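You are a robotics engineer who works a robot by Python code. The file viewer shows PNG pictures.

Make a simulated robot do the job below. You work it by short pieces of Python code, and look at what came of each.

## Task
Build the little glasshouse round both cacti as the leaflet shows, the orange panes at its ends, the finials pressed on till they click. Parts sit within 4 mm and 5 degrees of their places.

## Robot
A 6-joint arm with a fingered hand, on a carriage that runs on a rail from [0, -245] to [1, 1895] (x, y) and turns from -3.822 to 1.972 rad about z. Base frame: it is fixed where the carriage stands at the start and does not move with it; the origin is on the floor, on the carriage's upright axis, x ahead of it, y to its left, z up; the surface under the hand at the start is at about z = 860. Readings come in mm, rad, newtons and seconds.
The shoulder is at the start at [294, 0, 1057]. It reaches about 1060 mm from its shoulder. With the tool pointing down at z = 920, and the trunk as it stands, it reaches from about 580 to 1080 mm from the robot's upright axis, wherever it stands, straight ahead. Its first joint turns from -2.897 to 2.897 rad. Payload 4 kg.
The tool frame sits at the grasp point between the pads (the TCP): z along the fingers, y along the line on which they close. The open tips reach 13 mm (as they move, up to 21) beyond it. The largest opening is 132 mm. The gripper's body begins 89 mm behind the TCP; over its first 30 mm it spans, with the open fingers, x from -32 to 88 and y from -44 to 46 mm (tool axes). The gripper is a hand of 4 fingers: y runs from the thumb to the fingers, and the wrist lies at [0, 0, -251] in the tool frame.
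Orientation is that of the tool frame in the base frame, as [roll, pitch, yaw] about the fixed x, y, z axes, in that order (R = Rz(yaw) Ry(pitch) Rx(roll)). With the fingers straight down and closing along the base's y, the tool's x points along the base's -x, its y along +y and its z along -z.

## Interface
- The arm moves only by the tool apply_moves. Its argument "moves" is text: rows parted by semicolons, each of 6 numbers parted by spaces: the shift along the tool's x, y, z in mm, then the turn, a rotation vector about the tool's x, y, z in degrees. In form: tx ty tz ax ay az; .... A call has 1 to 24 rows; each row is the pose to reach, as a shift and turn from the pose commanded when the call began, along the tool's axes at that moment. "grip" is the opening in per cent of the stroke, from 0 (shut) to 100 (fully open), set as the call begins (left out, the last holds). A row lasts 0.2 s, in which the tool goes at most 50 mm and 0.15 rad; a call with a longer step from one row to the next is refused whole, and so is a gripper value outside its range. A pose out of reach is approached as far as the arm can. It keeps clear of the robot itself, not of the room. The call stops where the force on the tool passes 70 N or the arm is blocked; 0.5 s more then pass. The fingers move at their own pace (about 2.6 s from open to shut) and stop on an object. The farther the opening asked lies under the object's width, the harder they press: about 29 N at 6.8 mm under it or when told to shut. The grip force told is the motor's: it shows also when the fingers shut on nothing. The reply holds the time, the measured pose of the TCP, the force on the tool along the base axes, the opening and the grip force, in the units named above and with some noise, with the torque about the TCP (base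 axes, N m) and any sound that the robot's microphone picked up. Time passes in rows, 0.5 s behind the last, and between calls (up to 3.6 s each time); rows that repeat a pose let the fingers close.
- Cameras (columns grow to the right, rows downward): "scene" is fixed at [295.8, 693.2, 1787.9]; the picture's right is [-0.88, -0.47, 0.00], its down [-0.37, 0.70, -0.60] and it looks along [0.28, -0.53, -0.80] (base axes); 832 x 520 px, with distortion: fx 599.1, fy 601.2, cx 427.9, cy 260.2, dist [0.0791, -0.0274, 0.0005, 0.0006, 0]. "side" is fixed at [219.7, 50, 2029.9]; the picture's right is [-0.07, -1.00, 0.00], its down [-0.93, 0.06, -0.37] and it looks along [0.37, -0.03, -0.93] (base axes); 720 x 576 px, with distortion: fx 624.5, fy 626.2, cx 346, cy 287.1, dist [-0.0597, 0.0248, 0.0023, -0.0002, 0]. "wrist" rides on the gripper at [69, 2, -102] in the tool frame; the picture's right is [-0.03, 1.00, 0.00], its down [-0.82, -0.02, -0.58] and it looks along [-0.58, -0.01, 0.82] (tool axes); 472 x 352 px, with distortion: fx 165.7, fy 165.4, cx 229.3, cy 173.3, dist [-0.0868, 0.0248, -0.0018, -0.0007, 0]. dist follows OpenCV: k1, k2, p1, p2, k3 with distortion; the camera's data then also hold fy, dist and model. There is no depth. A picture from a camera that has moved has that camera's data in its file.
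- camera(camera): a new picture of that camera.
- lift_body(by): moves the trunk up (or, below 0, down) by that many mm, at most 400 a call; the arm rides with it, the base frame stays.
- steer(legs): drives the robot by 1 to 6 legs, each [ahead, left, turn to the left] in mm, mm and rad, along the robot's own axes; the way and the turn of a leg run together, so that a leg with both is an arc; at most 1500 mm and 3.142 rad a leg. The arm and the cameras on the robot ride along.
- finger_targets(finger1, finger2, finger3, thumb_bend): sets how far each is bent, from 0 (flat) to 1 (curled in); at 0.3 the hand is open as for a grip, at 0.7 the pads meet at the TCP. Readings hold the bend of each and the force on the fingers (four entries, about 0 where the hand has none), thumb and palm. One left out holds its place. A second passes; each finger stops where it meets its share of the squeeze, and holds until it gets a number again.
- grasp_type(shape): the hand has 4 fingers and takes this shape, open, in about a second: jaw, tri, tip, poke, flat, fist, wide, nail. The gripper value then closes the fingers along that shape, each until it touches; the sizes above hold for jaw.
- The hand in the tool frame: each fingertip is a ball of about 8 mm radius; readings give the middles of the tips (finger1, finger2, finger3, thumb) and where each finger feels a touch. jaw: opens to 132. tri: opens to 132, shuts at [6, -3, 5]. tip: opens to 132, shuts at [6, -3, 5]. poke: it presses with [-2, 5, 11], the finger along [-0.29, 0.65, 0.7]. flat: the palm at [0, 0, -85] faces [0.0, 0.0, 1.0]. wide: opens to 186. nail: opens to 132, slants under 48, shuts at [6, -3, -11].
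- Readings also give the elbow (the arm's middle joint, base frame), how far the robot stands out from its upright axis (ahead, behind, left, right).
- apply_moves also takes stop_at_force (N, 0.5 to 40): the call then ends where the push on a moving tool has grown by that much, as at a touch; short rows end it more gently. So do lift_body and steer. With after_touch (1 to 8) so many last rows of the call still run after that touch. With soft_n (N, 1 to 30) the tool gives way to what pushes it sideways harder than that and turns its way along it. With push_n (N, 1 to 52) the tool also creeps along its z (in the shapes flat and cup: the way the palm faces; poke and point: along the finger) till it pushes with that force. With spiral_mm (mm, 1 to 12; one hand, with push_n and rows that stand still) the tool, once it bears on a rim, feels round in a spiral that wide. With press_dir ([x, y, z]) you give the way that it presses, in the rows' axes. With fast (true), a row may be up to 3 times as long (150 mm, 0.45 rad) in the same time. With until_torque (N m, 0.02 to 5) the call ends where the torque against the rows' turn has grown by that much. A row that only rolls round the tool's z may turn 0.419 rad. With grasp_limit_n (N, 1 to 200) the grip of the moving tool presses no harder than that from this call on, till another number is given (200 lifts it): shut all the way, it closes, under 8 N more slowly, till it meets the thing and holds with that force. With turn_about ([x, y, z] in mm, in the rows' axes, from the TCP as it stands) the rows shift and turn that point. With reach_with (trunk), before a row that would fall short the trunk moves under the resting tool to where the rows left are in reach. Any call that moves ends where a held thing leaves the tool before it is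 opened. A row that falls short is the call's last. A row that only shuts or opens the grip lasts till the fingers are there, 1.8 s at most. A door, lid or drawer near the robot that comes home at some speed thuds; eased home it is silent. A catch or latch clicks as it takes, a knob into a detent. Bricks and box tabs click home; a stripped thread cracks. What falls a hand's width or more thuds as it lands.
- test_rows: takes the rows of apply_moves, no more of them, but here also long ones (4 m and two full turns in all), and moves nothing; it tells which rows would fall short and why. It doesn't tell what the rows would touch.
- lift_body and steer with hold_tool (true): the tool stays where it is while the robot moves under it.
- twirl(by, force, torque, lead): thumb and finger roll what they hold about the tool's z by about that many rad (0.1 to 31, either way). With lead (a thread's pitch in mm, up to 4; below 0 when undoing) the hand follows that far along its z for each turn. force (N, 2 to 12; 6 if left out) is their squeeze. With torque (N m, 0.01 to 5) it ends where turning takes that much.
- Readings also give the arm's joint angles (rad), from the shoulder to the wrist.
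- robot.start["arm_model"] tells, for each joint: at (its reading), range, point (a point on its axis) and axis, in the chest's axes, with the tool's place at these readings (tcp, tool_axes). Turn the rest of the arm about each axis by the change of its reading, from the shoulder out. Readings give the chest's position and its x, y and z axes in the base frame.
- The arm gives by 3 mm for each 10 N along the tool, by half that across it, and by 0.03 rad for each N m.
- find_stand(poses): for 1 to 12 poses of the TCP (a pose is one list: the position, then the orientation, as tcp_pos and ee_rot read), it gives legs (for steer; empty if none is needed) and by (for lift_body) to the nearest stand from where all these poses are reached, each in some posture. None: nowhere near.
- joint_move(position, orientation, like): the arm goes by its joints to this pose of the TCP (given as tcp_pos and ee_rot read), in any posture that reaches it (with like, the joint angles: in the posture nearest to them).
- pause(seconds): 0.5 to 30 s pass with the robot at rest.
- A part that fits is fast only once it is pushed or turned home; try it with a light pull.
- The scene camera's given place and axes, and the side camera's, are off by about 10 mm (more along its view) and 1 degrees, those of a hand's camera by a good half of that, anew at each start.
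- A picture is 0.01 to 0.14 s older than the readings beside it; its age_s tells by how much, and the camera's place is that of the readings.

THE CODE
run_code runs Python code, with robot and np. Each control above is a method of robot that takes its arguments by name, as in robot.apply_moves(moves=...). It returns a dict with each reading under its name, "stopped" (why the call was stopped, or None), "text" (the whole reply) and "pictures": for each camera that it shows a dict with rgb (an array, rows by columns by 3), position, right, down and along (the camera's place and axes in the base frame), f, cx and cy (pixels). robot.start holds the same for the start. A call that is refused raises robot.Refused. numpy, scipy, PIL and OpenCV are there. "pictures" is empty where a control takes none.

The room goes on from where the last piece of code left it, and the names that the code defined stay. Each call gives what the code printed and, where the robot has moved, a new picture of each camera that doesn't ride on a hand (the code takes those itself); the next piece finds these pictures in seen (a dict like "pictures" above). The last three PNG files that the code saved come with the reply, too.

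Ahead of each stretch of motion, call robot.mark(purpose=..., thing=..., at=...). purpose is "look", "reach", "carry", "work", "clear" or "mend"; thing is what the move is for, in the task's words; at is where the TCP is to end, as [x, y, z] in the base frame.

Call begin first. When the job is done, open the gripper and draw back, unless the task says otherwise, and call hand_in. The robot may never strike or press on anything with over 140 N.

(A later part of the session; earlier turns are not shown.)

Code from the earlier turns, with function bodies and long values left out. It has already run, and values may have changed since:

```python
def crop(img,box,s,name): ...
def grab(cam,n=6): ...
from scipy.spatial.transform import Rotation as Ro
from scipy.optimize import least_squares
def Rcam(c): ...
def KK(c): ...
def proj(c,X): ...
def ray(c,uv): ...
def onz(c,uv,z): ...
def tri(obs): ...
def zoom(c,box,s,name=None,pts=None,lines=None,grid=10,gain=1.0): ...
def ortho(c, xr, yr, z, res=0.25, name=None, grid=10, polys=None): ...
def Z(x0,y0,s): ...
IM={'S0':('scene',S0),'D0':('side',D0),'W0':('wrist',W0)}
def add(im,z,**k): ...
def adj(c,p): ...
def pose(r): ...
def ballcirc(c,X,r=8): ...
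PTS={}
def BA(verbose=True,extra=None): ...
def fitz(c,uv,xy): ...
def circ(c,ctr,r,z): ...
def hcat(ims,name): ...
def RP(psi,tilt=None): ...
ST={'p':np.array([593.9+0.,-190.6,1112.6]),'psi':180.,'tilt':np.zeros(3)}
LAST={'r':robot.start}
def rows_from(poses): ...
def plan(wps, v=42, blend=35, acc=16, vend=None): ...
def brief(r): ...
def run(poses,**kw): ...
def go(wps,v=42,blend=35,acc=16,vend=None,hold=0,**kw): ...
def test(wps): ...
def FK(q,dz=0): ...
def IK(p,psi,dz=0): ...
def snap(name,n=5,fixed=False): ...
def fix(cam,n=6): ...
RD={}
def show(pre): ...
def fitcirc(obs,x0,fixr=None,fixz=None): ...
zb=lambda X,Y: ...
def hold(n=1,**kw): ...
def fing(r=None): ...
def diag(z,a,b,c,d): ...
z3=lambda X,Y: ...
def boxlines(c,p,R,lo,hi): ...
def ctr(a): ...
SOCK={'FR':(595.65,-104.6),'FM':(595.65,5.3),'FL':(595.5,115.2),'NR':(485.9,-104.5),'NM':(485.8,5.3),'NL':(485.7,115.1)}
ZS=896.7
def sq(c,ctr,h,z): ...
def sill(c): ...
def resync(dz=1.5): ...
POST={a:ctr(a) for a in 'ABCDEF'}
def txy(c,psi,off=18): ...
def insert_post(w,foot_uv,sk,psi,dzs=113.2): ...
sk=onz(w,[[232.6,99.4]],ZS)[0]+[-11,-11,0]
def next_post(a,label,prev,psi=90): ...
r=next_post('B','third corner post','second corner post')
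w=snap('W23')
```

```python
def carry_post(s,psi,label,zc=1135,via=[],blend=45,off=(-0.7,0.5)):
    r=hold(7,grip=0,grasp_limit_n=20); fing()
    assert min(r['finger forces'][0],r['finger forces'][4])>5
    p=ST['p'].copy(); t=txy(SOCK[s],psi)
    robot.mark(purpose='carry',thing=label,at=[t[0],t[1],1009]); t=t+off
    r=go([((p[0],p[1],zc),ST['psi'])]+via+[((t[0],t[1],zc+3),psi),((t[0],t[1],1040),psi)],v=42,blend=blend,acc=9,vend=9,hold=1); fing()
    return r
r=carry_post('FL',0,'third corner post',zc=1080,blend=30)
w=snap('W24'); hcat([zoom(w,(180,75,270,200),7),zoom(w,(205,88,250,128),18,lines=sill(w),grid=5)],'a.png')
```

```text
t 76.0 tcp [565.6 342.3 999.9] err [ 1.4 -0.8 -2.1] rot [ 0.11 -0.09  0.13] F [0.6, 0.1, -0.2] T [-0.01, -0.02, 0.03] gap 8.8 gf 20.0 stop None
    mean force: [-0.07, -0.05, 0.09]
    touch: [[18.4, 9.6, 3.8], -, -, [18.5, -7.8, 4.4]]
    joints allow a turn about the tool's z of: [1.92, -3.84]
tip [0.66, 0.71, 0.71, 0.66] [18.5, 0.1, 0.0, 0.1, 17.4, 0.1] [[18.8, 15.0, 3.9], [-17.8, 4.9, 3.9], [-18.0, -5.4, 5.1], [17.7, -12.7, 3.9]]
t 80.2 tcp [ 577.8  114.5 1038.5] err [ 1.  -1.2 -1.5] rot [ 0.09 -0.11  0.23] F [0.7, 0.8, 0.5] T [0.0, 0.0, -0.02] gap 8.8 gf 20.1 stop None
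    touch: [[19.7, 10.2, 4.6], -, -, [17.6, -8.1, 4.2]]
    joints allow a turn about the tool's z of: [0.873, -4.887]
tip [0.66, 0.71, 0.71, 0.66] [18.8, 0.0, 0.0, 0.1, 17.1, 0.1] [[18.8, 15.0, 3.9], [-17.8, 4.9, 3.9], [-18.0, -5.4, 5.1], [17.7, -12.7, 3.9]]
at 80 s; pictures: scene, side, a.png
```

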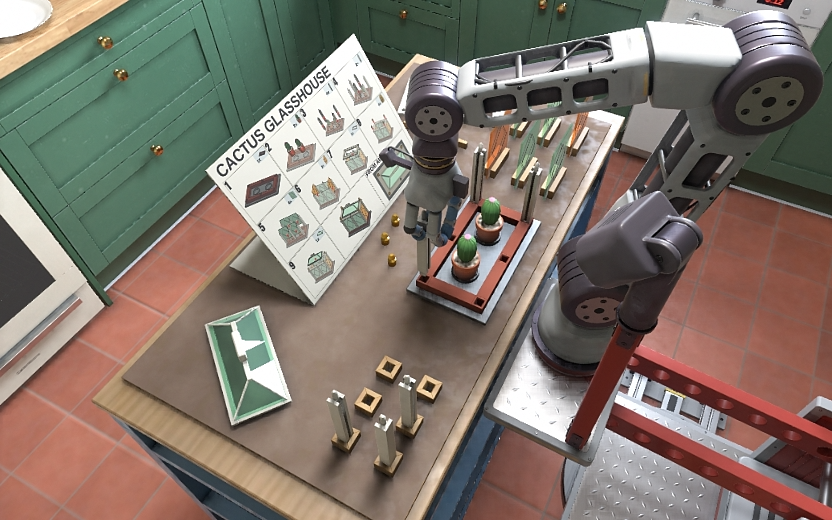

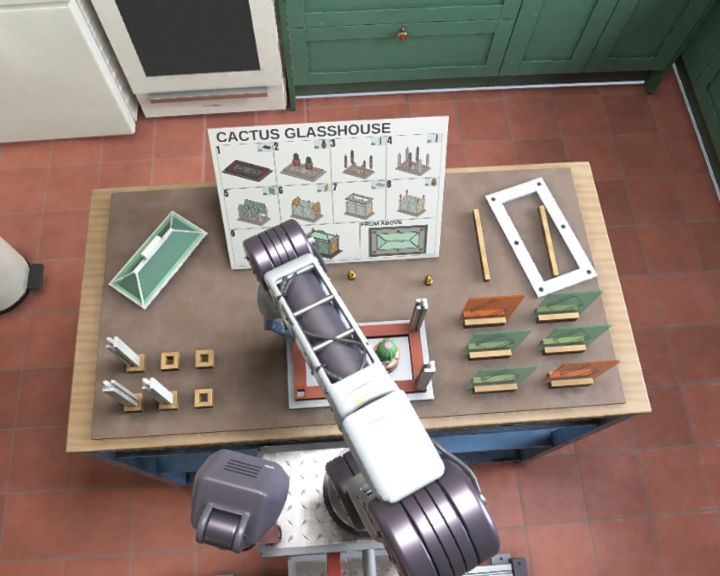

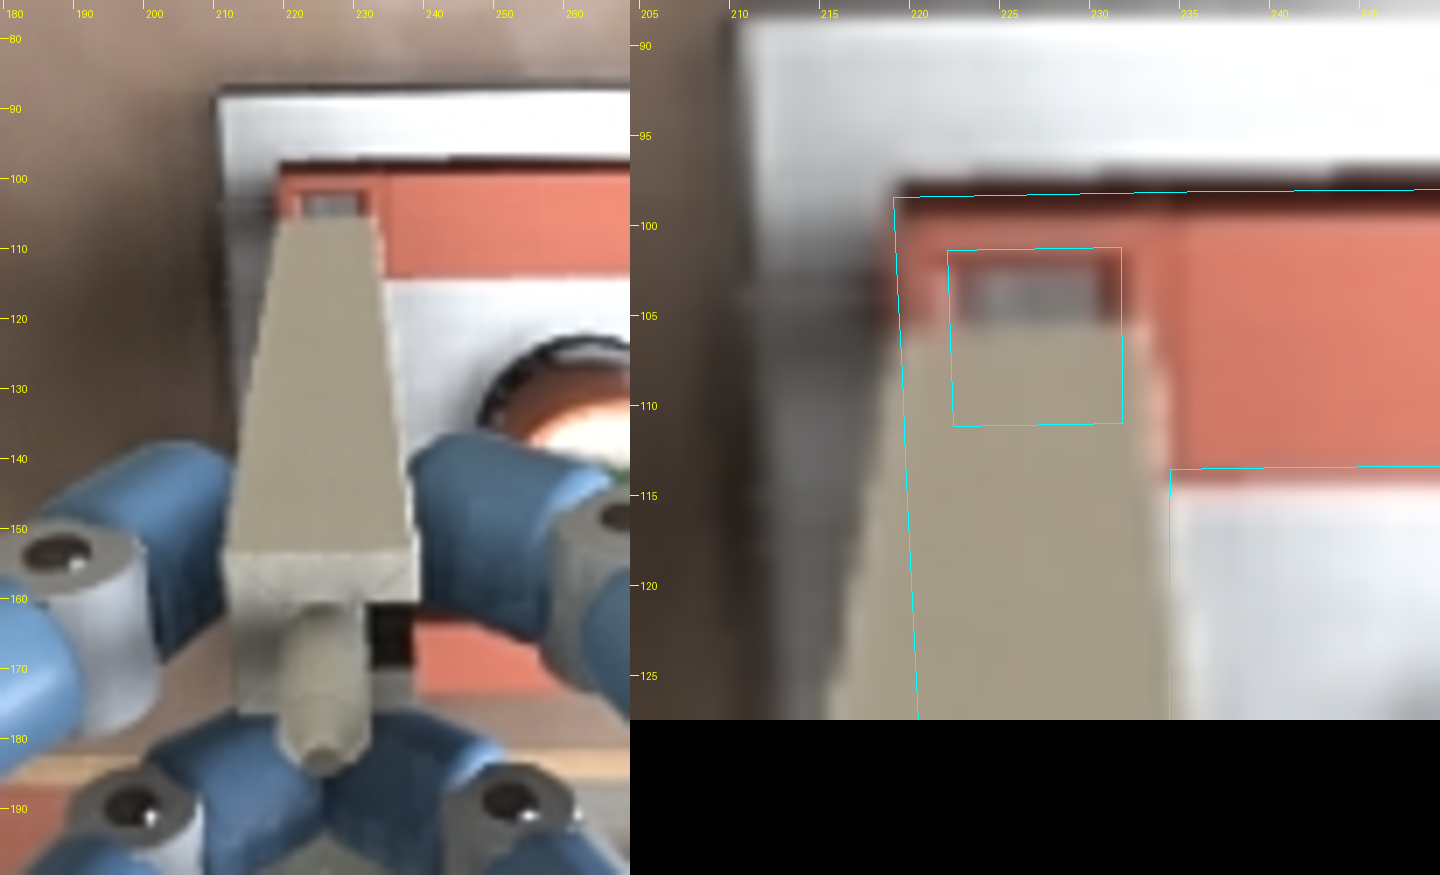

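```python
sk=onz(w,[[218.9,99.4]],ZS)[0]+[-11,-11,0]
r=insert_post(w,(226.25,105.8),sk,0,112.8)
w=snap('W25'); zoom(w,(180,75,270,200),7,'a.png')
```

```text
foot [594.00567562 115.72798581 925.7       ] socket [594.39539003 115.73093309 896.7       ] d [0.38971441 0.00294728]
t 82.8 tcp [ 578.5  115.3 1009.4] err [ 1.3 -0.4  2.4] rot [ 0.09 -0.11  0.23] F [-1.3, 0.7, 0.7] T [-0.01, -0.02, 0.0] gap 8.9 gf 19.8 stop stopped in row 9: the force on the tool changed by as much as was asked; the commanded pose now lies on the row's line, as far along as the tool got
    touch: [[19.2, 9.9, 3.4], -, -, [18.0, -8.1, 3.8]]
    joints allow a turn about the tool's z of: [0.873, -4.887]
    stopped in row 9: the force on the tool changed by as much as was asked; the commanded pose now lies on the row's line, as far along as the tool got
tip [0.67, 0.71, 0.71, 0.66] [19.9, 0.0, 0.0, 0.0, 18.2, 0.0] [[18.8, 15.0, 3.9], [-17.8, 4.9, 3.9], [-18.0, -5.4, 5.1], [17.7, -12.7, 3.9]]
at 83 s; pictures: scene, side, a.png
```

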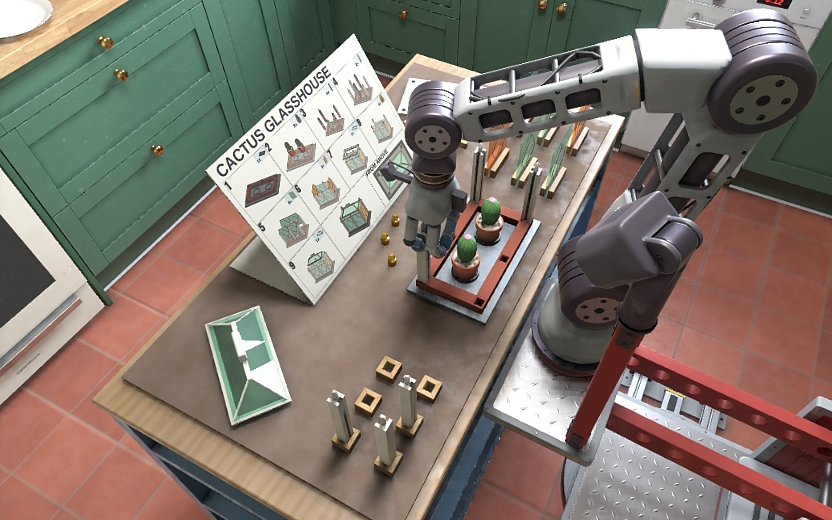

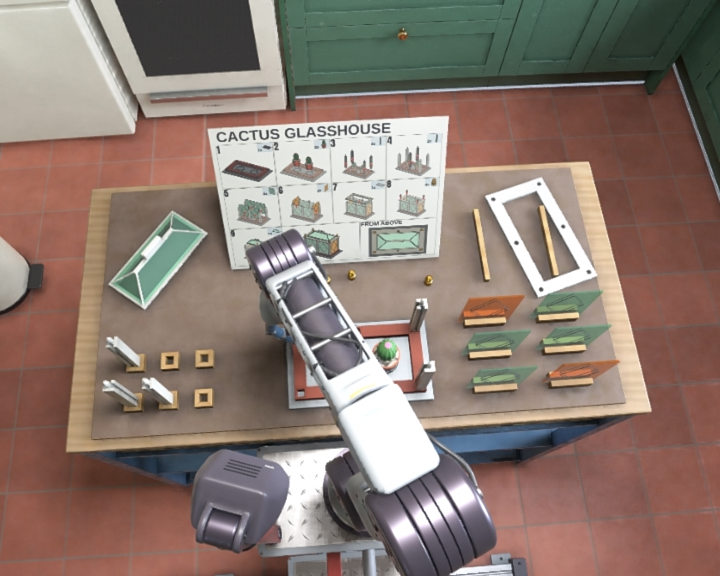

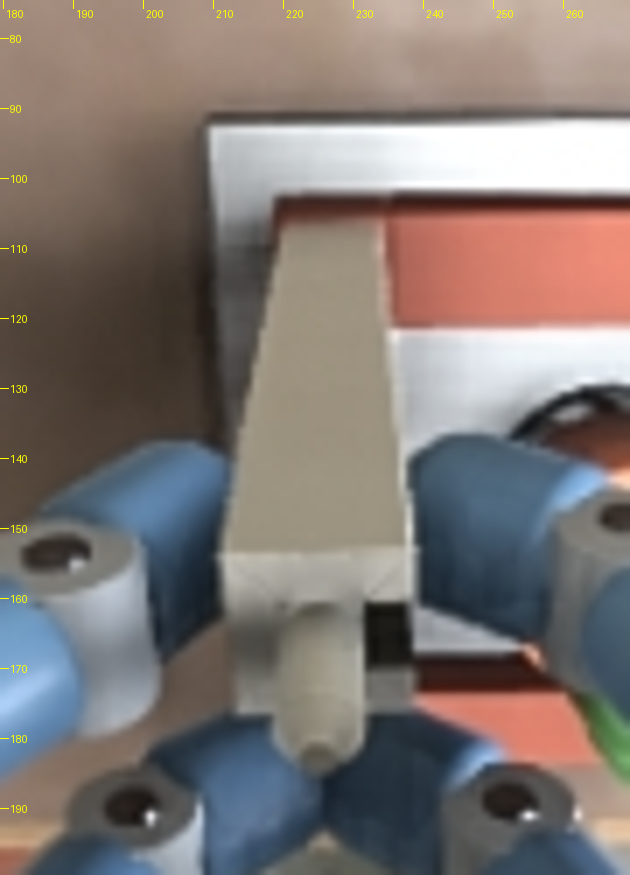

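```python
r=next_post('D','fourth corner post','third corner post')
w=snap('W26'); zoom(w,(140,60,320,280),5,'a.png',pts=proj(w,[PTS[n] for n in PTS if n[0] in 'DE']))
```

```text
t 84.4 tcp [ 578.5  115.3 1009.1] err [ 1.3 -0.4 -1.3] rot [ 0.09 -0.11  0.23] F [0.4, -0.2, 0.3] T [-0.07, -0.02, -0.01] gap 42.4 gf 0.1 stop None
    mean force: [0.15, -0.03, 0.67]
    joints allow a turn about the tool's z of: [0.873, -4.887]
t 88.5 tcp [ 490.7  404.5 1000.3] err [ 1.5 -3.2 -1.7] rot [0.06 0.15 0.01] F [0.5, 0.3, 0.8] T [-0.02, 0.01, 0.01] gap 42.1 gf 0.1 stop None
    joints allow a turn about the tool's z of: [1.745, -4.189]
at 89 s; pictures: scene, side, a.png
```

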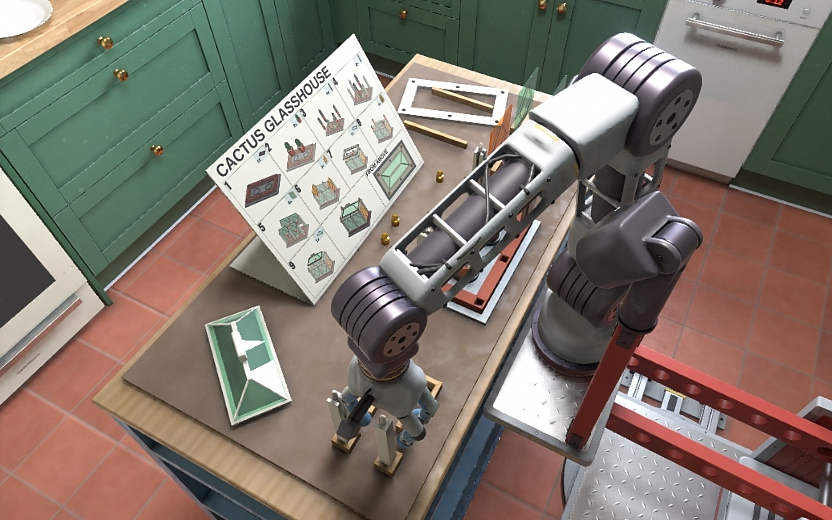

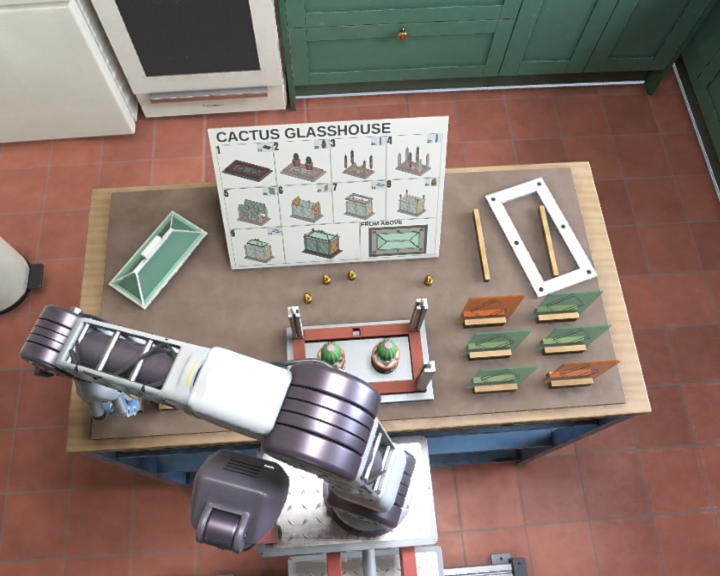

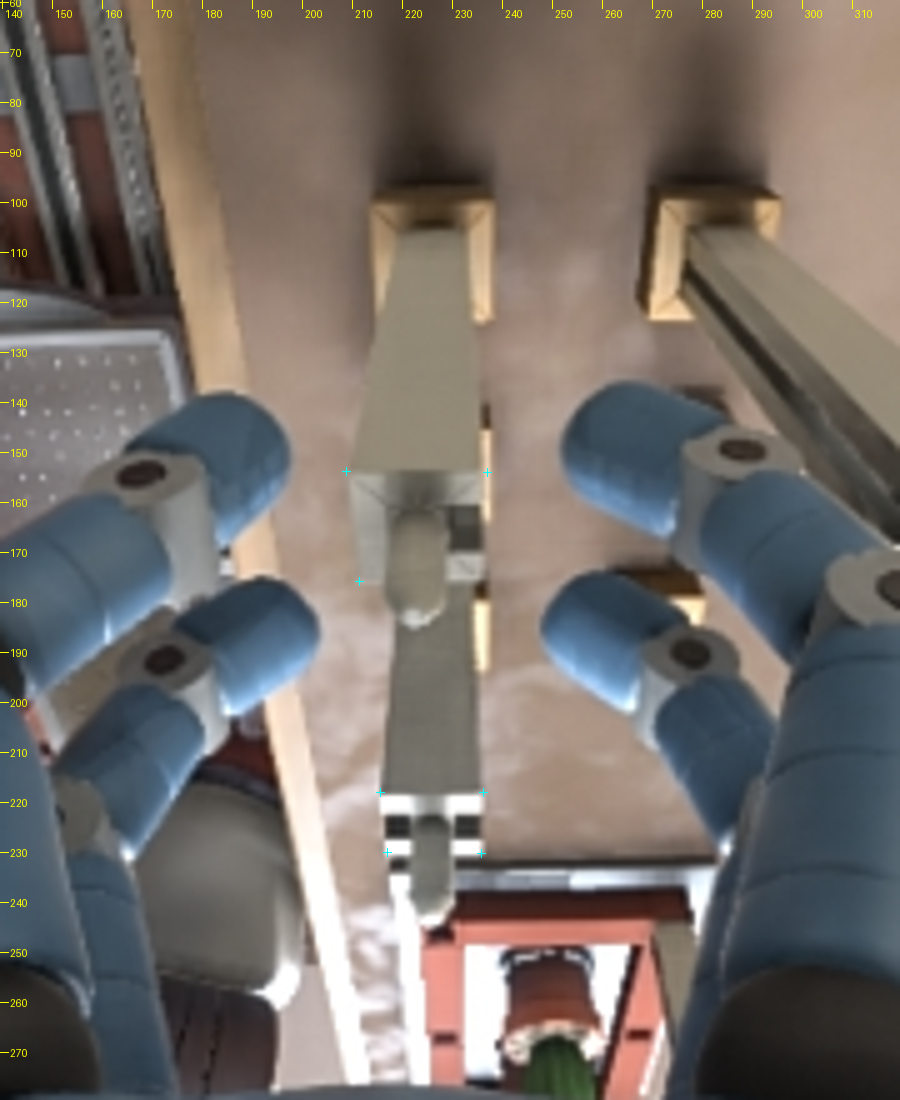

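```python
for k in RD:
    p,R=pose(RD[k]); c=IM[k][1]
    print(k,np.round(R.T@(c['position']-p),1),np.round(np.degrees(Ro.from_matrix((Rcam(c)@R)@(Rcam(IM['W1'][1])@pose(RD['W1'])[1]).T).as_rotvec()),2))
r=carry_post('NL',90,'fourth corner post',zc=1085,via=[((448,395,1088),90),((448,290,1088),90)],blend=[28,20,50,30])
w=snap('W27'); hcat([zoom(w,(180,75,270,200),7),zoom(w,(205,88,250,128),18,lines=sill(w),grid=5)],'a.png')
```

```text
W1 [  69.4    2.  -101.7] [0. 0. 0.]
W2 [  68.3    1.3 -101.7] [-0.02  0.04  0.03]
W3 [  68.8    3.5 -102. ] [ 0.07 -0.05 -0.02]
W4 [  68.7    3.5 -102. ] [ 0.07 -0.05 -0.02]
W5 [  67.4    1.2 -100.5] [ 0.03 -0.14  0.08]
W6 [ 68.4   2.2 -99.9] [-0.15  0.01 -0.07]
W7 [  69.2    2.  -102.1] [-0.1   0.   -0.08]
W8 [  71.4    3.1 -103.3] [-0.13  0.06 -0.09]
W9 [  68.9    0.8 -102.2] [ 0.01 -0.14 -0.03]
W10 [  69.4    2.2 -101.5] [-0.06 -0.15 -0.01]
W11 [  68.4    1.1 -101.6] [ 0.05 -0.21 -0.06]
W12 [  69.9    2.5 -102.4] [-0.05 -0.09 -0.13]
W13 [  69.8    2.1 -103. ] [-0.05  0.03 -0.04]
W14 [  69.8    2.  -103. ] [-0.04  0.03 -0.04]
W15 [  69.8    2.1 -103. ] [-0.05  0.03 -0.04]
W16 [  69.8    2.1 -103. ] [-0.04  0.03 -0.04]
W17 [  70.5    2.4 -101.8] [-0.07  0.06 -0.04]
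W18 [  69.5    1.4 -100.6] [-0.03  0.01 -0.01]
W19 [  69.1    2.2 -101. ] [-0.05  0.01 -0.02]
W20 [  69.1    2.2 -101. ] [-0.07 -0.01 -0.02]
W21 [  69.6    2.1 -100.6] [-0.08  0.03 -0.07]
W22 [  69.5    1.6 -101.5] [-0.08 -0.    0.01]
W23 [  69.6    2.5 -102.3] [-0.01  0.05 -0.09]
W24 [  68.3    0.7 -101.3] [ 0.06 -0.01 -0.13]
W25 [  69.7    0.4 -100.9] [-0.06 -0.05 -0.05]
W26 [  72.5    1.5 -102.9] [-0.02 -0.16 -0.11]
t 91.3 tcp [ 490.7  404.6 1000.8] err [ 1.5 -3.1 -1.2] rot [0.11 0.03 0.01] F [0.1, -0.5, 0.0] T [-0.01, -0.01, 0.03] gap 8.1 gf 19.6 stop None
    mean force: [0.15, 0.03, -0.01]
    touch: [[19.6, 11.6, 3.9], -, -, [17.6, -6.7, 3.7]]
    joints allow a turn about the tool's z of: [1.745, -4.189]
tip [0.66, 0.71, 0.71, 0.66] [18.5, 0.1, 0.0, 0.0, 17.5, 0.0] [[18.8, 15.0, 4.6], [-18.1, 5.2, 5.0], [-18.1, -5.0, 4.1], [18.3, -12.3, 4.1]]
t 94.8 tcp [ 485.6   96.9 1037.6] err [ 0.6 -0.7 -2.4] rot [0.11 0.15 0.01] F [-0.7, -0.6, -0.3] T [0.01, 0.01, 0.04] gap 8.1 gf 19.6 stop None
    touch: [[19.1, 11.0, 4.4], -, -, [18.1, -7.0, 4.2]]
    joints allow a turn about the tool's z of: [2.443, -3.491]
tip [0.66, 0.71, 0.71, 0.66] [18.9, 0.0, 0.0, 0.1, 17.0, 0.0] [[18.8, 15.0, 4.6], [-18.1, 5.2, 5.0], [-18.1, -5.0, 4.1], [18.3, -12.3, 4.1]]
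at 95 s; pictures: scene, side, a.png
```

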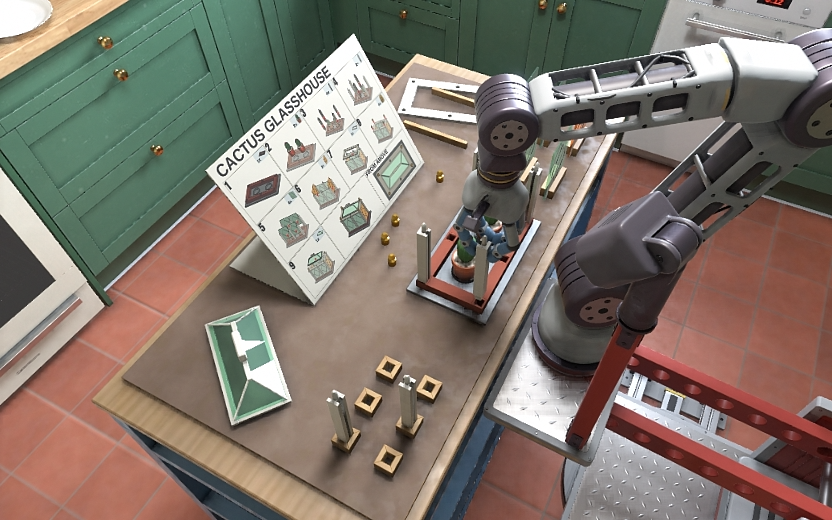

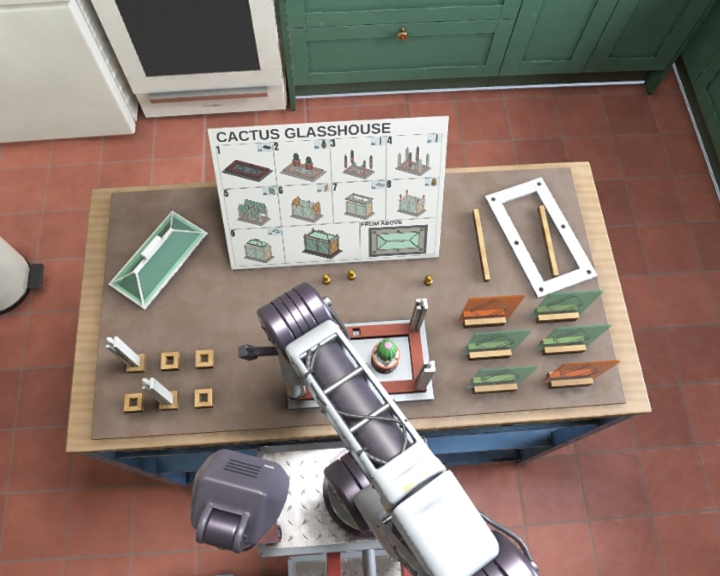

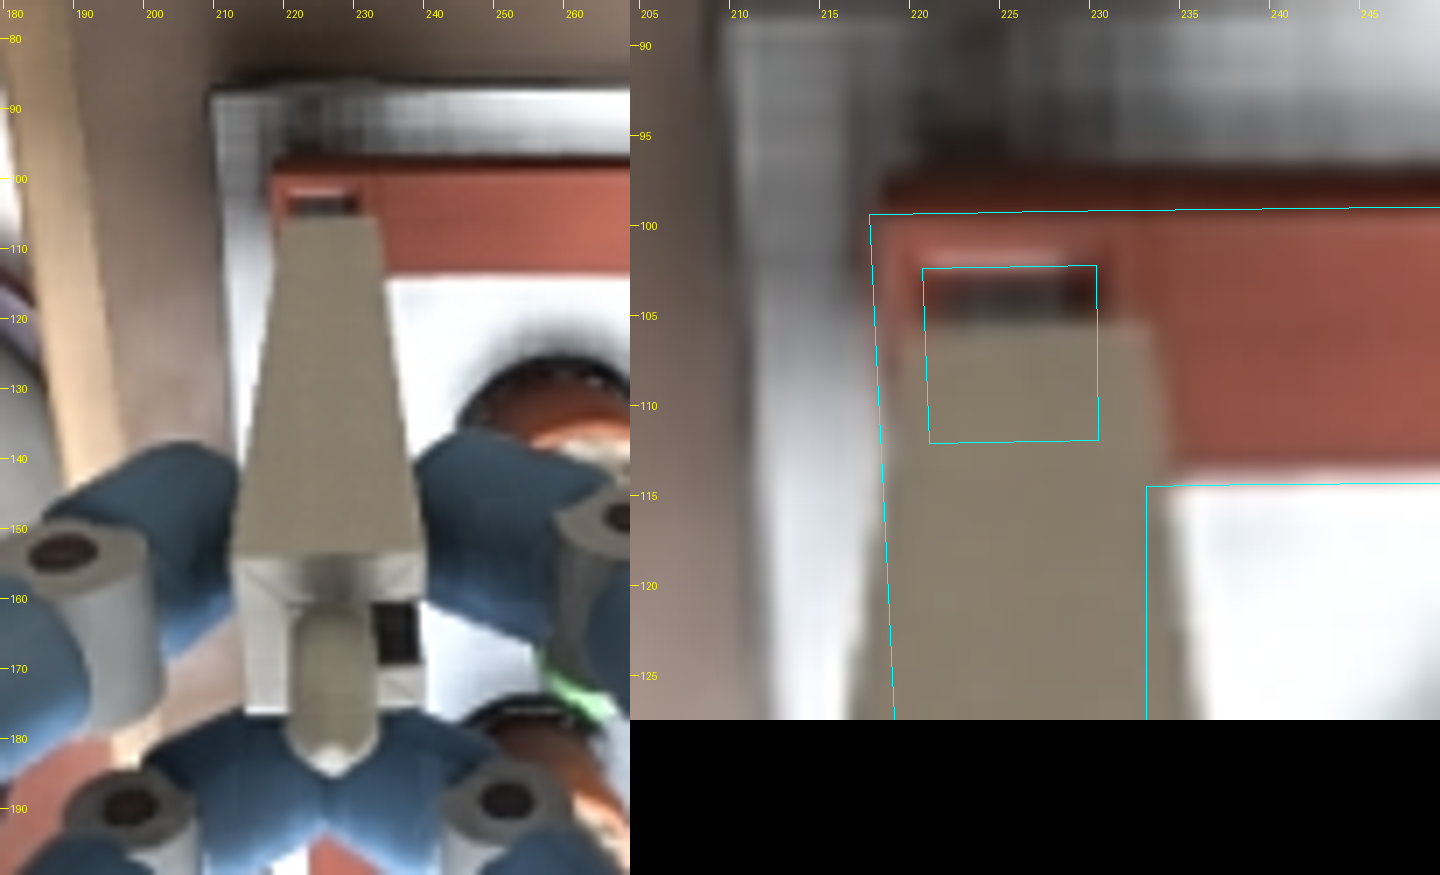

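```python
MOUNT_T=np.mean([pose(RD[k])[1].T@(IM[k][1]['position']-pose(RD[k])[0]) for k in RD],0)
MOUNT_R=Ro.from_matrix([Rcam(IM[k][1])@pose(RD[k])[1] for k in RD]).mean().as_matrix()
def tcpcam(k):
    c=IM[k][1]; R=Rcam(c).T@MOUNT_R; return c['position']-R@MOUNT_T,R
print(MOUNT_T,tcpcam('W27')[0]-ST['p'])
sk=onz(w,[[218.0,99.1]],ZS)[0]+[11,-11,0]
r=insert_post(w,(226.45,105.7),sk,90,112.8)
w=snap('W28'); zoom(w,(180,75,270,200),7,'a.png'); print(tcpcam('W28')[0])
```

```text
[  69.42553173    2.0100012  -101.78785012] [ 2.28075206 -0.37853187 -2.28970754]
foot [487.503071   114.82825438 924.8       ] socket [485.97077553 115.73971378 896.7       ] d [-1.53229547  0.9114594 ]
t 97.3 tcp [ 484.2   97.5 1010.1] err [ 0.7 -1.   3.1] rot [0.11 0.03 0.01] F [-0.3, -0.8, 0.4] T [0.02, 0.0, 0.04] gap 8.4 gf 19.9 stop stopped in row 9: the force on the tool changed by as much as was asked; the commanded pose now lies on the row's line, as far along as the tool got
    touch: [[18.9, 11.0, 4.3], -, -, [18.0, -7.0, 4.7]]
    joints allow a turn about the tool's z of: [2.443, -3.491]
    stopped in row 9: the force on the tool changed by as much as was asked; the commanded pose now lies on the row's line, as far along as the tool got
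tip [0.66, 0.71, 0.71, 0.66] [21.2, 0.0, 0.1, 0.1, 19.0, 0.0] [[18.8, 15.0, 4.6], [-18.1, 5.2, 5.0], [-18.1, -5.0, 4.1], [18.3, -12.3, 4.1]]
[ 484.82730589   98.69957334 1009.69043914]
at 97 s; pictures: scene, side, a.png
```

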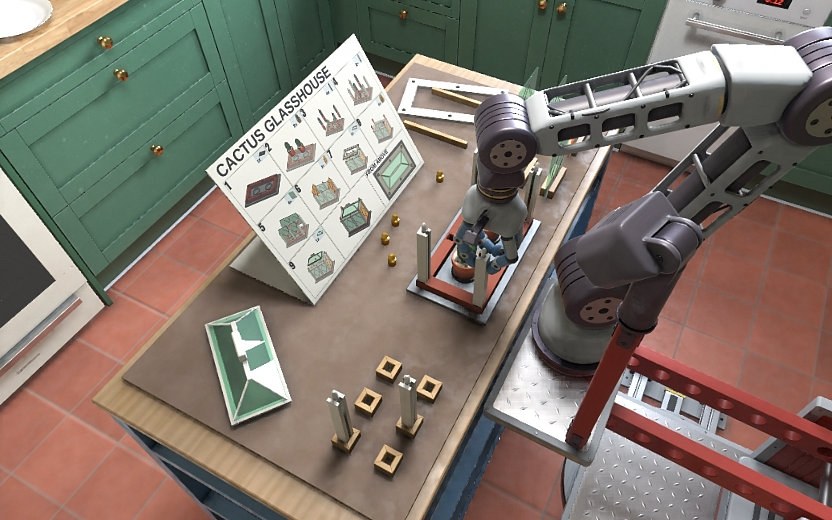

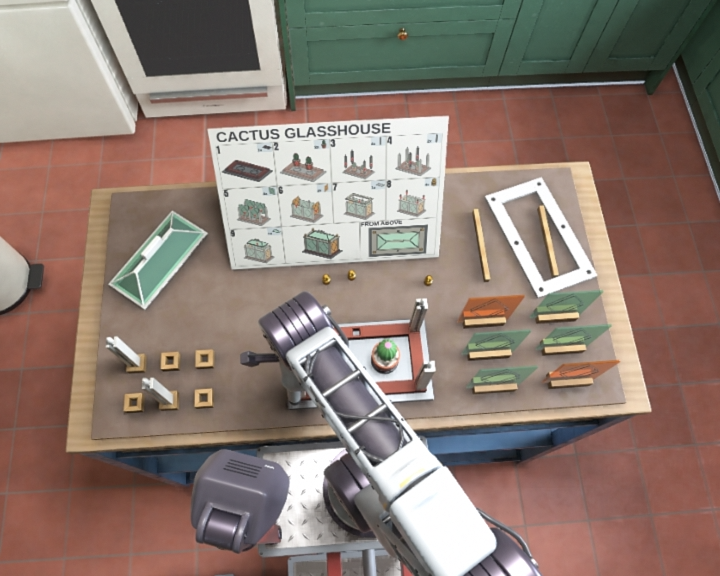

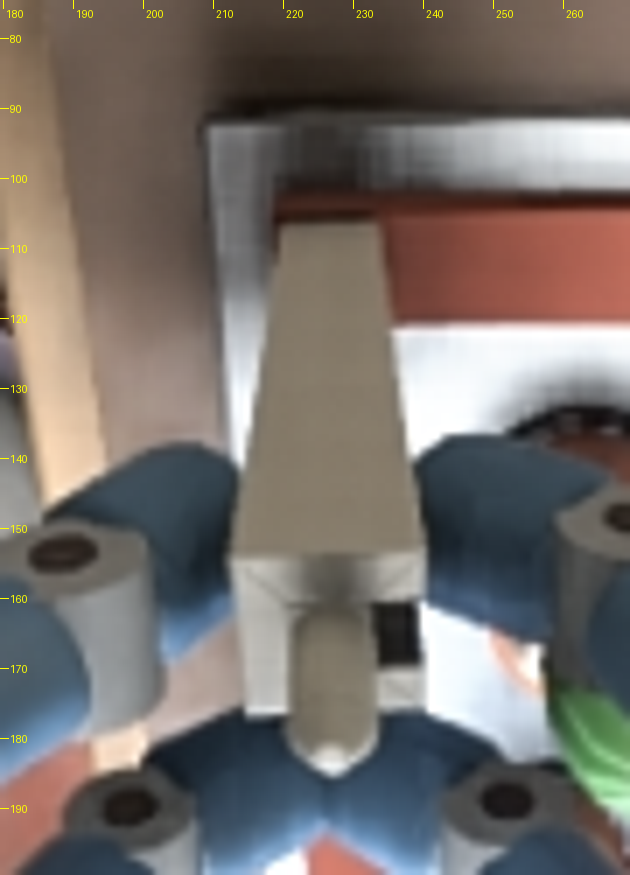

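```python
r=next_post('A','first middle post','fourth corner post')
w=snap('W29'); zoom(w,(140,60,320,280),5,'a.png',pts=proj(w,[PTS[n] for n in PTS if n[0] in 'A'])); print(tcpcam('W29')[0])
```

```text
t 99.0 tcp [ 484.2   97.5 1009.8] err [ 0.7 -1.  -1.3] rot [0.11 0.03 0.01] F [0.0, 0.3, -0.2] T [-0.04, 0.0, -0.05] gap 42.4 gf 0.1 stop None
    mean force: [-0.15, -0.09, 0.58]
    joints allow a turn about the tool's z of: [2.443, -3.491]
t 102.4 tcp [ 565.3  406.1 1000.5] err [ 1.4 -1.6 -1.5] rot [0.11 0.03 0.01] F [-0.5, -0.2, 0.3] T [0.02, -0.03, -0.02] gap 41.6 gf 0.1 stop None
    joints allow a turn about the tool's z of: [1.92, -4.014]
[565.3228866  406.55439988 999.7551416 ]
at 102 s; pictures: scene, side, a.png
```

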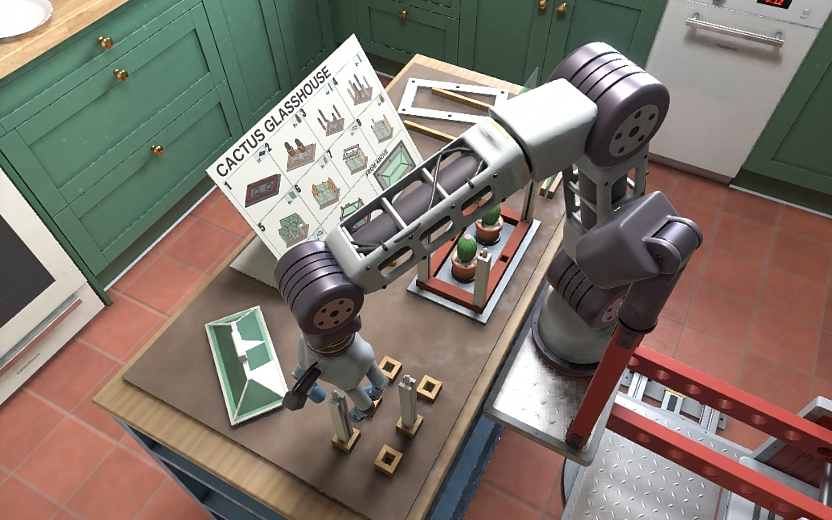

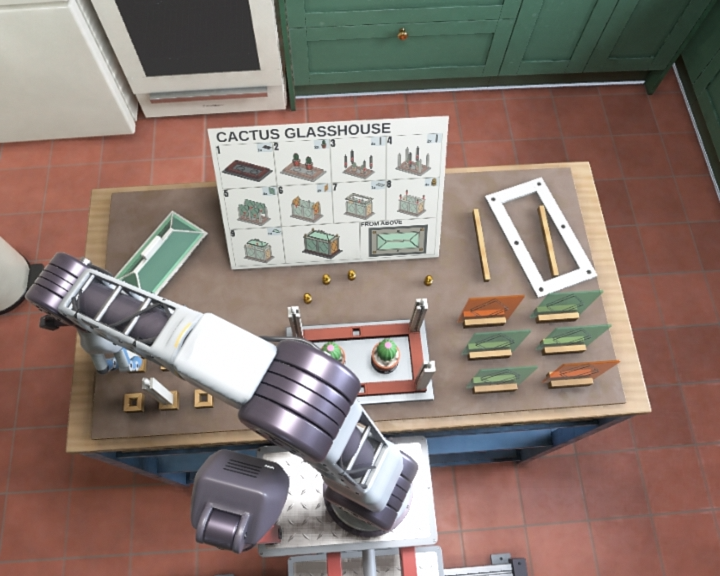

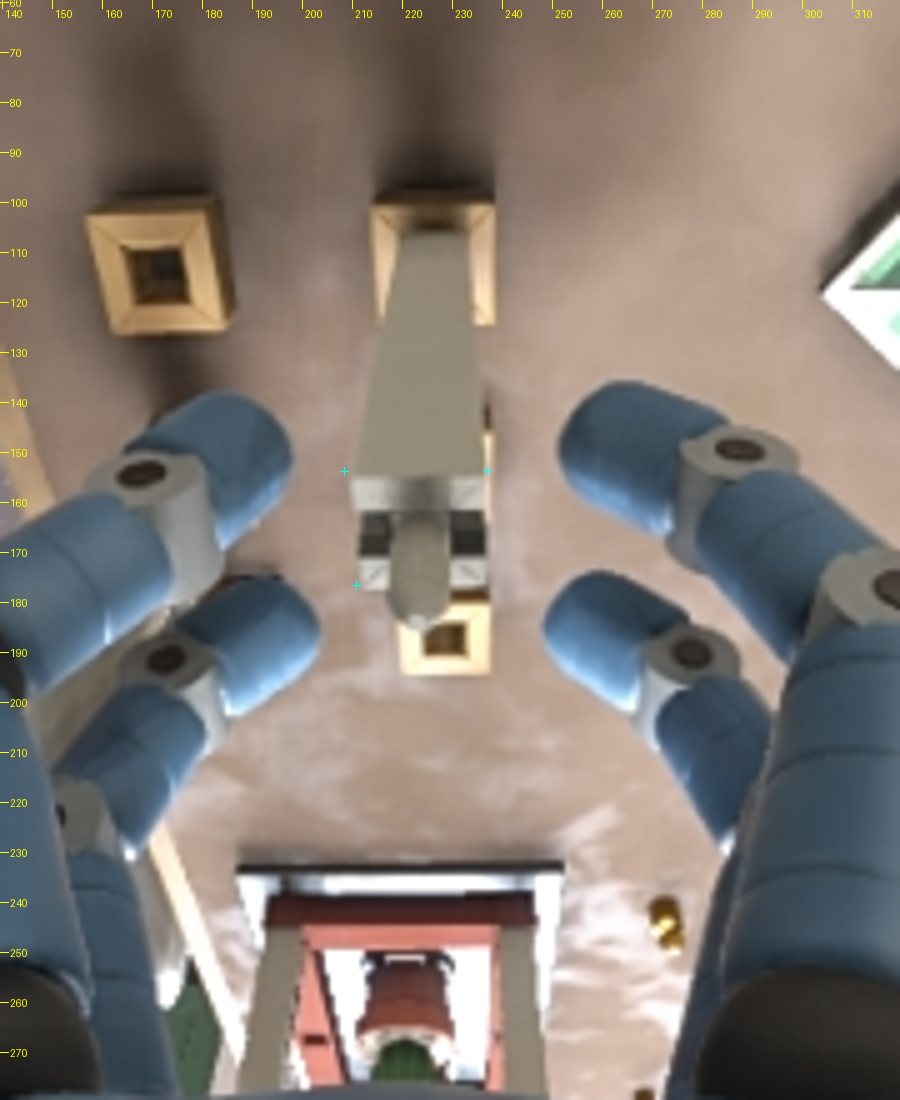

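```python
r=carry_post('FM',180,'first middle post',zc=1085,via=[((662,185,1090),160),((664,50,1090),180)],blend=[28,60,40,25],off=(-1.2,0.6))
w=snap('W30'); hcat([zoom(w,(180,75,270,200),7),zoom(w,(205,88,250,128),18,lines=sill(w),grid=5)],'a.png'); print(tcpcam('W30')[0])
```

```text
t 105.1 tcp [ 565.3  406.2 1000.8] err [ 1.4 -1.5 -1.2] rot [0.11 0.03 0.01] F [0.0, 0.2, 0.8] T [0.02, -0.01, -0.01] gap 7.8 gf 8.9 stop None
    mean force: [-0.06, -0.03, 0.21]
    touch: [[18.1, 7.2, 3.6], -, -, [17.4, -8.4, 3.4]]
    joints allow a turn about the tool's z of: [1.92, -4.014]
tip [0.68, 0.71, 0.71, 0.67] [7.0, 0.0, 0.0, 0.0, 19.0, 0.1] [[18.2, 13.5, 3.7], [-17.9, 5.4, 4.0], [-18.1, -6.3, 3.9], [17.9, -10.9, 3.9]]
t 109.7 tcp [ 614.5    4.8 1039.2] err [ 2.1 -1.1 -0.8] rot [0.03 0.11 0.03] F [0.5, -0.5, -0.4] T [-0.01, 0.01, 0.0] gap 6.8 gf 9.0 stop None
    touch: [[18.0, 7.7, 4.4], -, -, [16.6, -9.3, 4.0]]
    joints allow a turn about the tool's z of: [4.538, -1.396]
tip [0.68, 0.71, 0.71, 0.67] [7.8, 0.1, 0.1, 0.0, 27.4, 0.0] [[18.0, 12.4, 3.5], [-17.9, 5.4, 4.0], [-18.1, -6.3, 3.9], [17.5, -10.6, 5.0]]
[ 614.92233422    4.87240136 1039.20837526]
at 110 s; pictures: scene, side, a.png
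```

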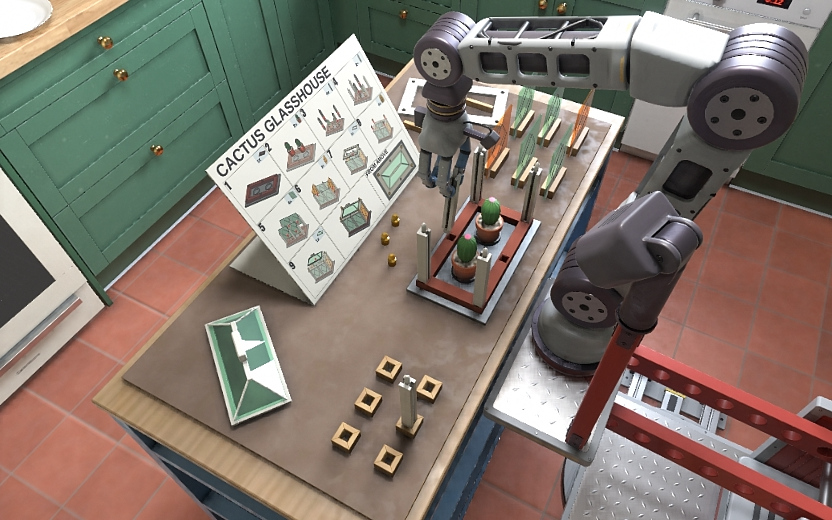

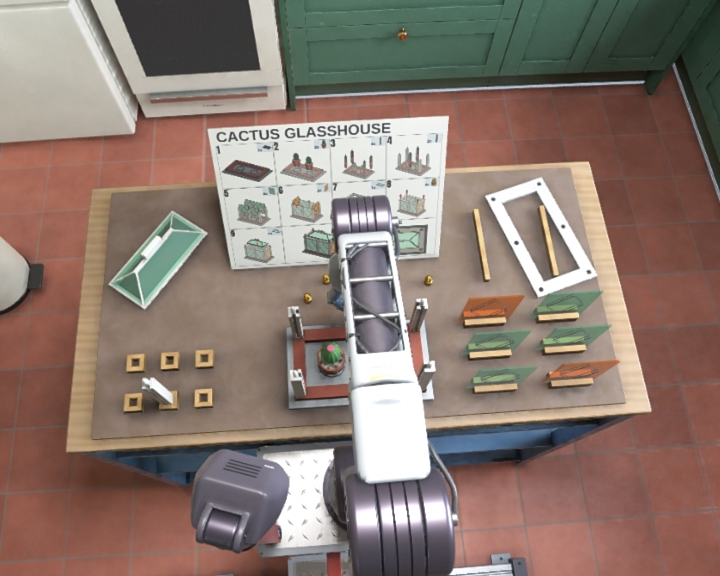

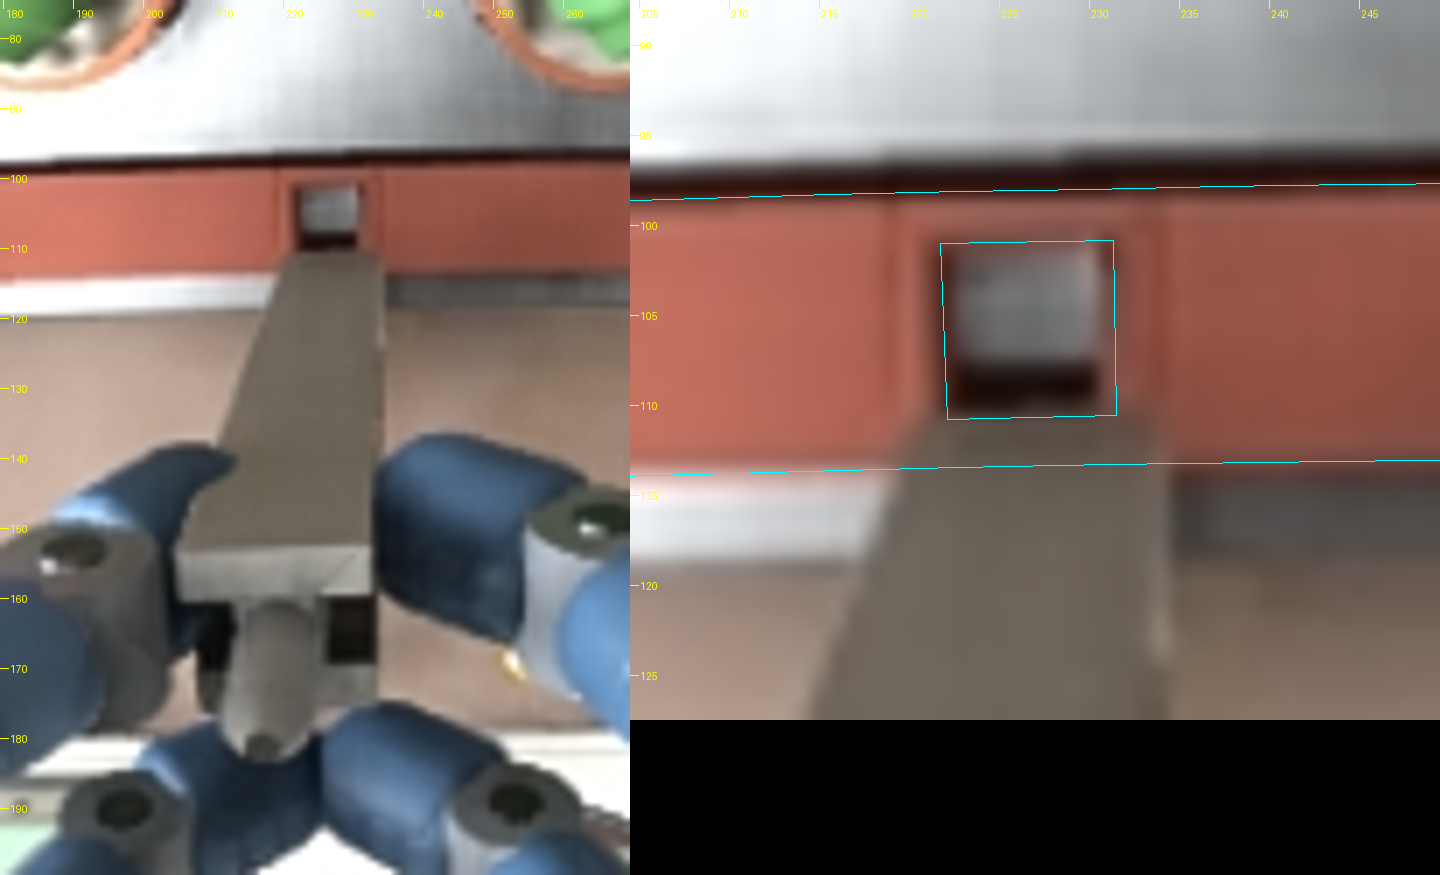

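```python
S=fix('scene')
hcat([zoom(w,(198,100,245,188),11,grid=5),zoom(S,(425,165,475,250),11,grid=5)],'a.png')
```

```text
at 110 s; pictures: a.png
```

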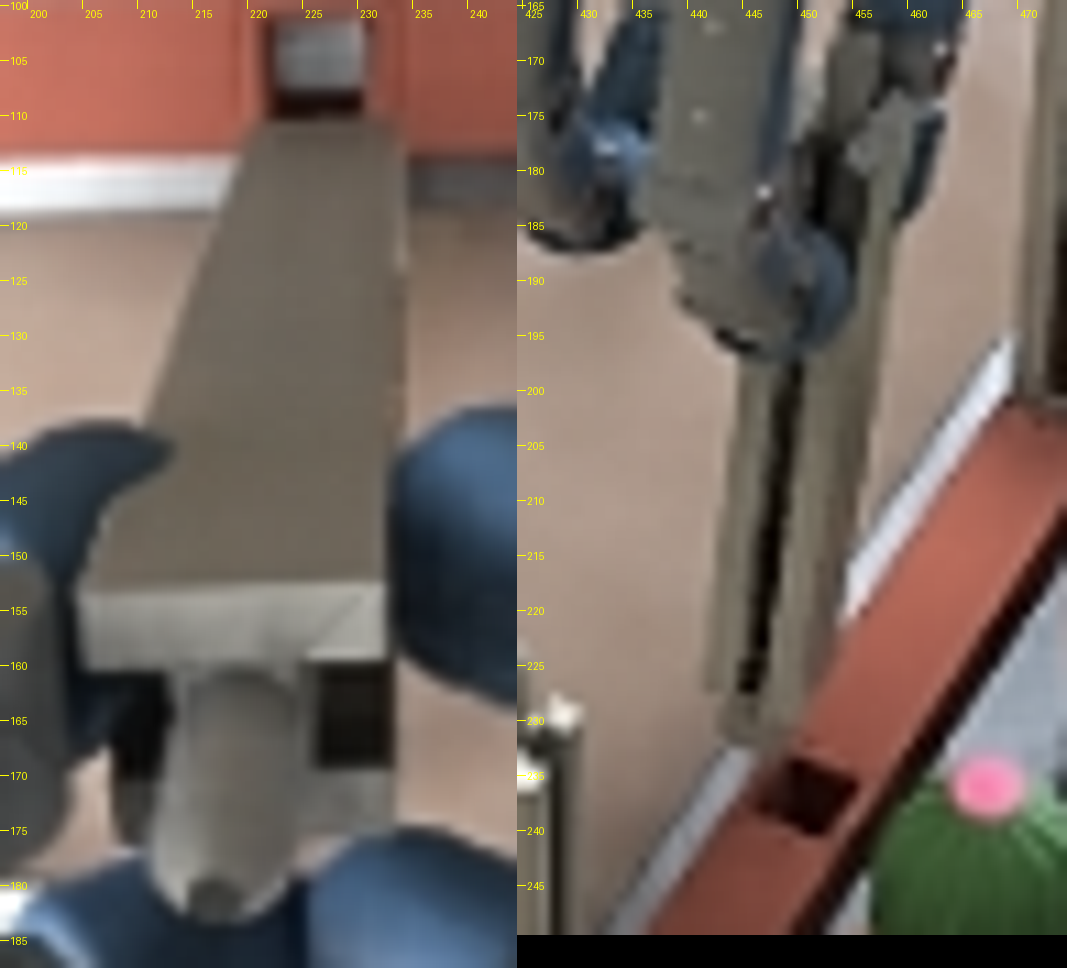

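```python
def fitrigid(obs,p0,R0,prior=(20,0.3)):
    def f(v):
        R=Ro.from_rotvec(v[3:]).as_matrix()@R0
        return np.r_[np.concatenate([(proj(c,p0+v[:3]+R@np.array(X,float))[0]-uv)/s for c,X,uv,s in obs]),v[:3]/prior[0],v[3:]/prior[1]]
    s=least_squares(f,np.zeros(6)); v=s.x
    print('res',np.round(s.fun[:-6].reshape(-1,2),1).tolist())
    return p0+v[:3],Ro.from_rotvec(v[3:]).as_matrix()@R0,np.degrees(v[3:])
z=Z(198,100,11); zs=lambda X,Y:Z(425,165,11)(X-517,Y)
tp,tR=tcpcam('W30')
obs=[(w,(9,-9,0),z(76,592),.3),(w,(9,9,0),z(388,580),.3),(w,(-9,9,0),z(396,832),.5),(w,(9,-9,130),z(246,127),.4),(w,(9,9,130),z(395,120),.4),(w,(0,0,-20),z(213,902),.6),(S,(-9,9,130),zs(704,692),.5),(S,(0,8,130),zs(748,690),.7)]
pp,pR,rv=fitrigid(obs,tp+tR@[18,0,-17],RP(180))
print(pp,rv,'foot',pp+pR@[0,0,130],'tenon',pp+pR@[0,0,149],'tool',tR.T@(pp-tp))
```

```text
res [[1.0, -0.3], [-1.2, -0.5], [0.2, 0.7], [-0.0, -0.3], [0.1, -0.5], [0.3, 0.7], [-1.2, -1.7], [-0.0, 1.0]]
[ 596.37346507    2.54117977 1056.41224964] [ 1.43543456 -3.27801567  2.19120537] foot [603.74214977   5.93732383 926.66569404] tenon [604.81911138   6.43368334 907.70273591] tool [ 18.54818358  -2.32043593 -17.20607154]
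at 110 s; pictures: none, as the robot has not moved
```

```python
def decomp(R):
    # R = rot(tilt) @ RP(psi), tilt about a level axis
    zt=R[:,2]; ax=np.cross([0,0,-1.],zt); s=np.linalg.norm(ax)
    tl=np.zeros(3) if s<1e-9 else ax/s*np.degrees(np.arcsin(s))
    R2=Ro.from_rotvec(np.radians(-tl)).as_matrix()@R
    psi=np.degrees(np.arctan2(R2[1,0],R2[0,0])); psi+=360*np.round((ST['psi']-psi)/360)
    return psi,tl
def correct(key,pp,pR,gp,gR):
    # commanded pose that takes the held thing from (pp,pR) to (gp,gR)
    tp,tR=tcpcam(key); dR=gR@pR.T
    newtp=gp+dR@(tp-pp); psi,tl=decomp(dR@RP(ST['psi'],ST['tilt']))
    return ST['p']+(newtp-tp),psi,tl
p,psi,tl=correct('W30',pp,pR,np.array([595.65,5.0,1053.5]),RP(180)); print(p,psi,tl)
r=go([(p,psi,tl)],v=10,acc=5,hold=1); fing()
w=snap('W31'); S=fix('scene'); hcat([zoom(w,(198,92,245,188),10,grid=5,lines=sill(w)),zoom(S,(425,165,475,250),11,grid=5)],'a.png'); print(tcpcam('W31')[0])
```

```text
[ 610.77840821    7.22254129 1036.00899876] 177.8080820961992 [-1.37238993  3.30466997  0.        ]
t 110.6 tcp [ 612.2    6.9 1034.3] err [ 1.4 -0.3 -1.7] rot [-0.32 -0.2   0.15] F [0.0, 0.5, -0.7] T [0.0, -0.02, 0.02] gap 6.8 gf 9.7 stop None
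    touch: [[18.1, 7.7, 3.7], -, -, [17.0, -10.0, 3.6]]
    joints allow a turn about the tool's z of: [4.363, -1.396]
tip [0.68, 0.71, 0.71, 0.67] [7.8, 0.1, 0.0, 0.0, 27.4, 0.1] [[18.0, 12.4, 3.5], [-17.9, 5.4, 4.0], [-18.1, -6.3, 3.9], [17.5, -10.6, 5.0]]
[ 613.77666427    7.03032588 1033.05198216]
at 111 s; pictures: scene, side, a.png
```

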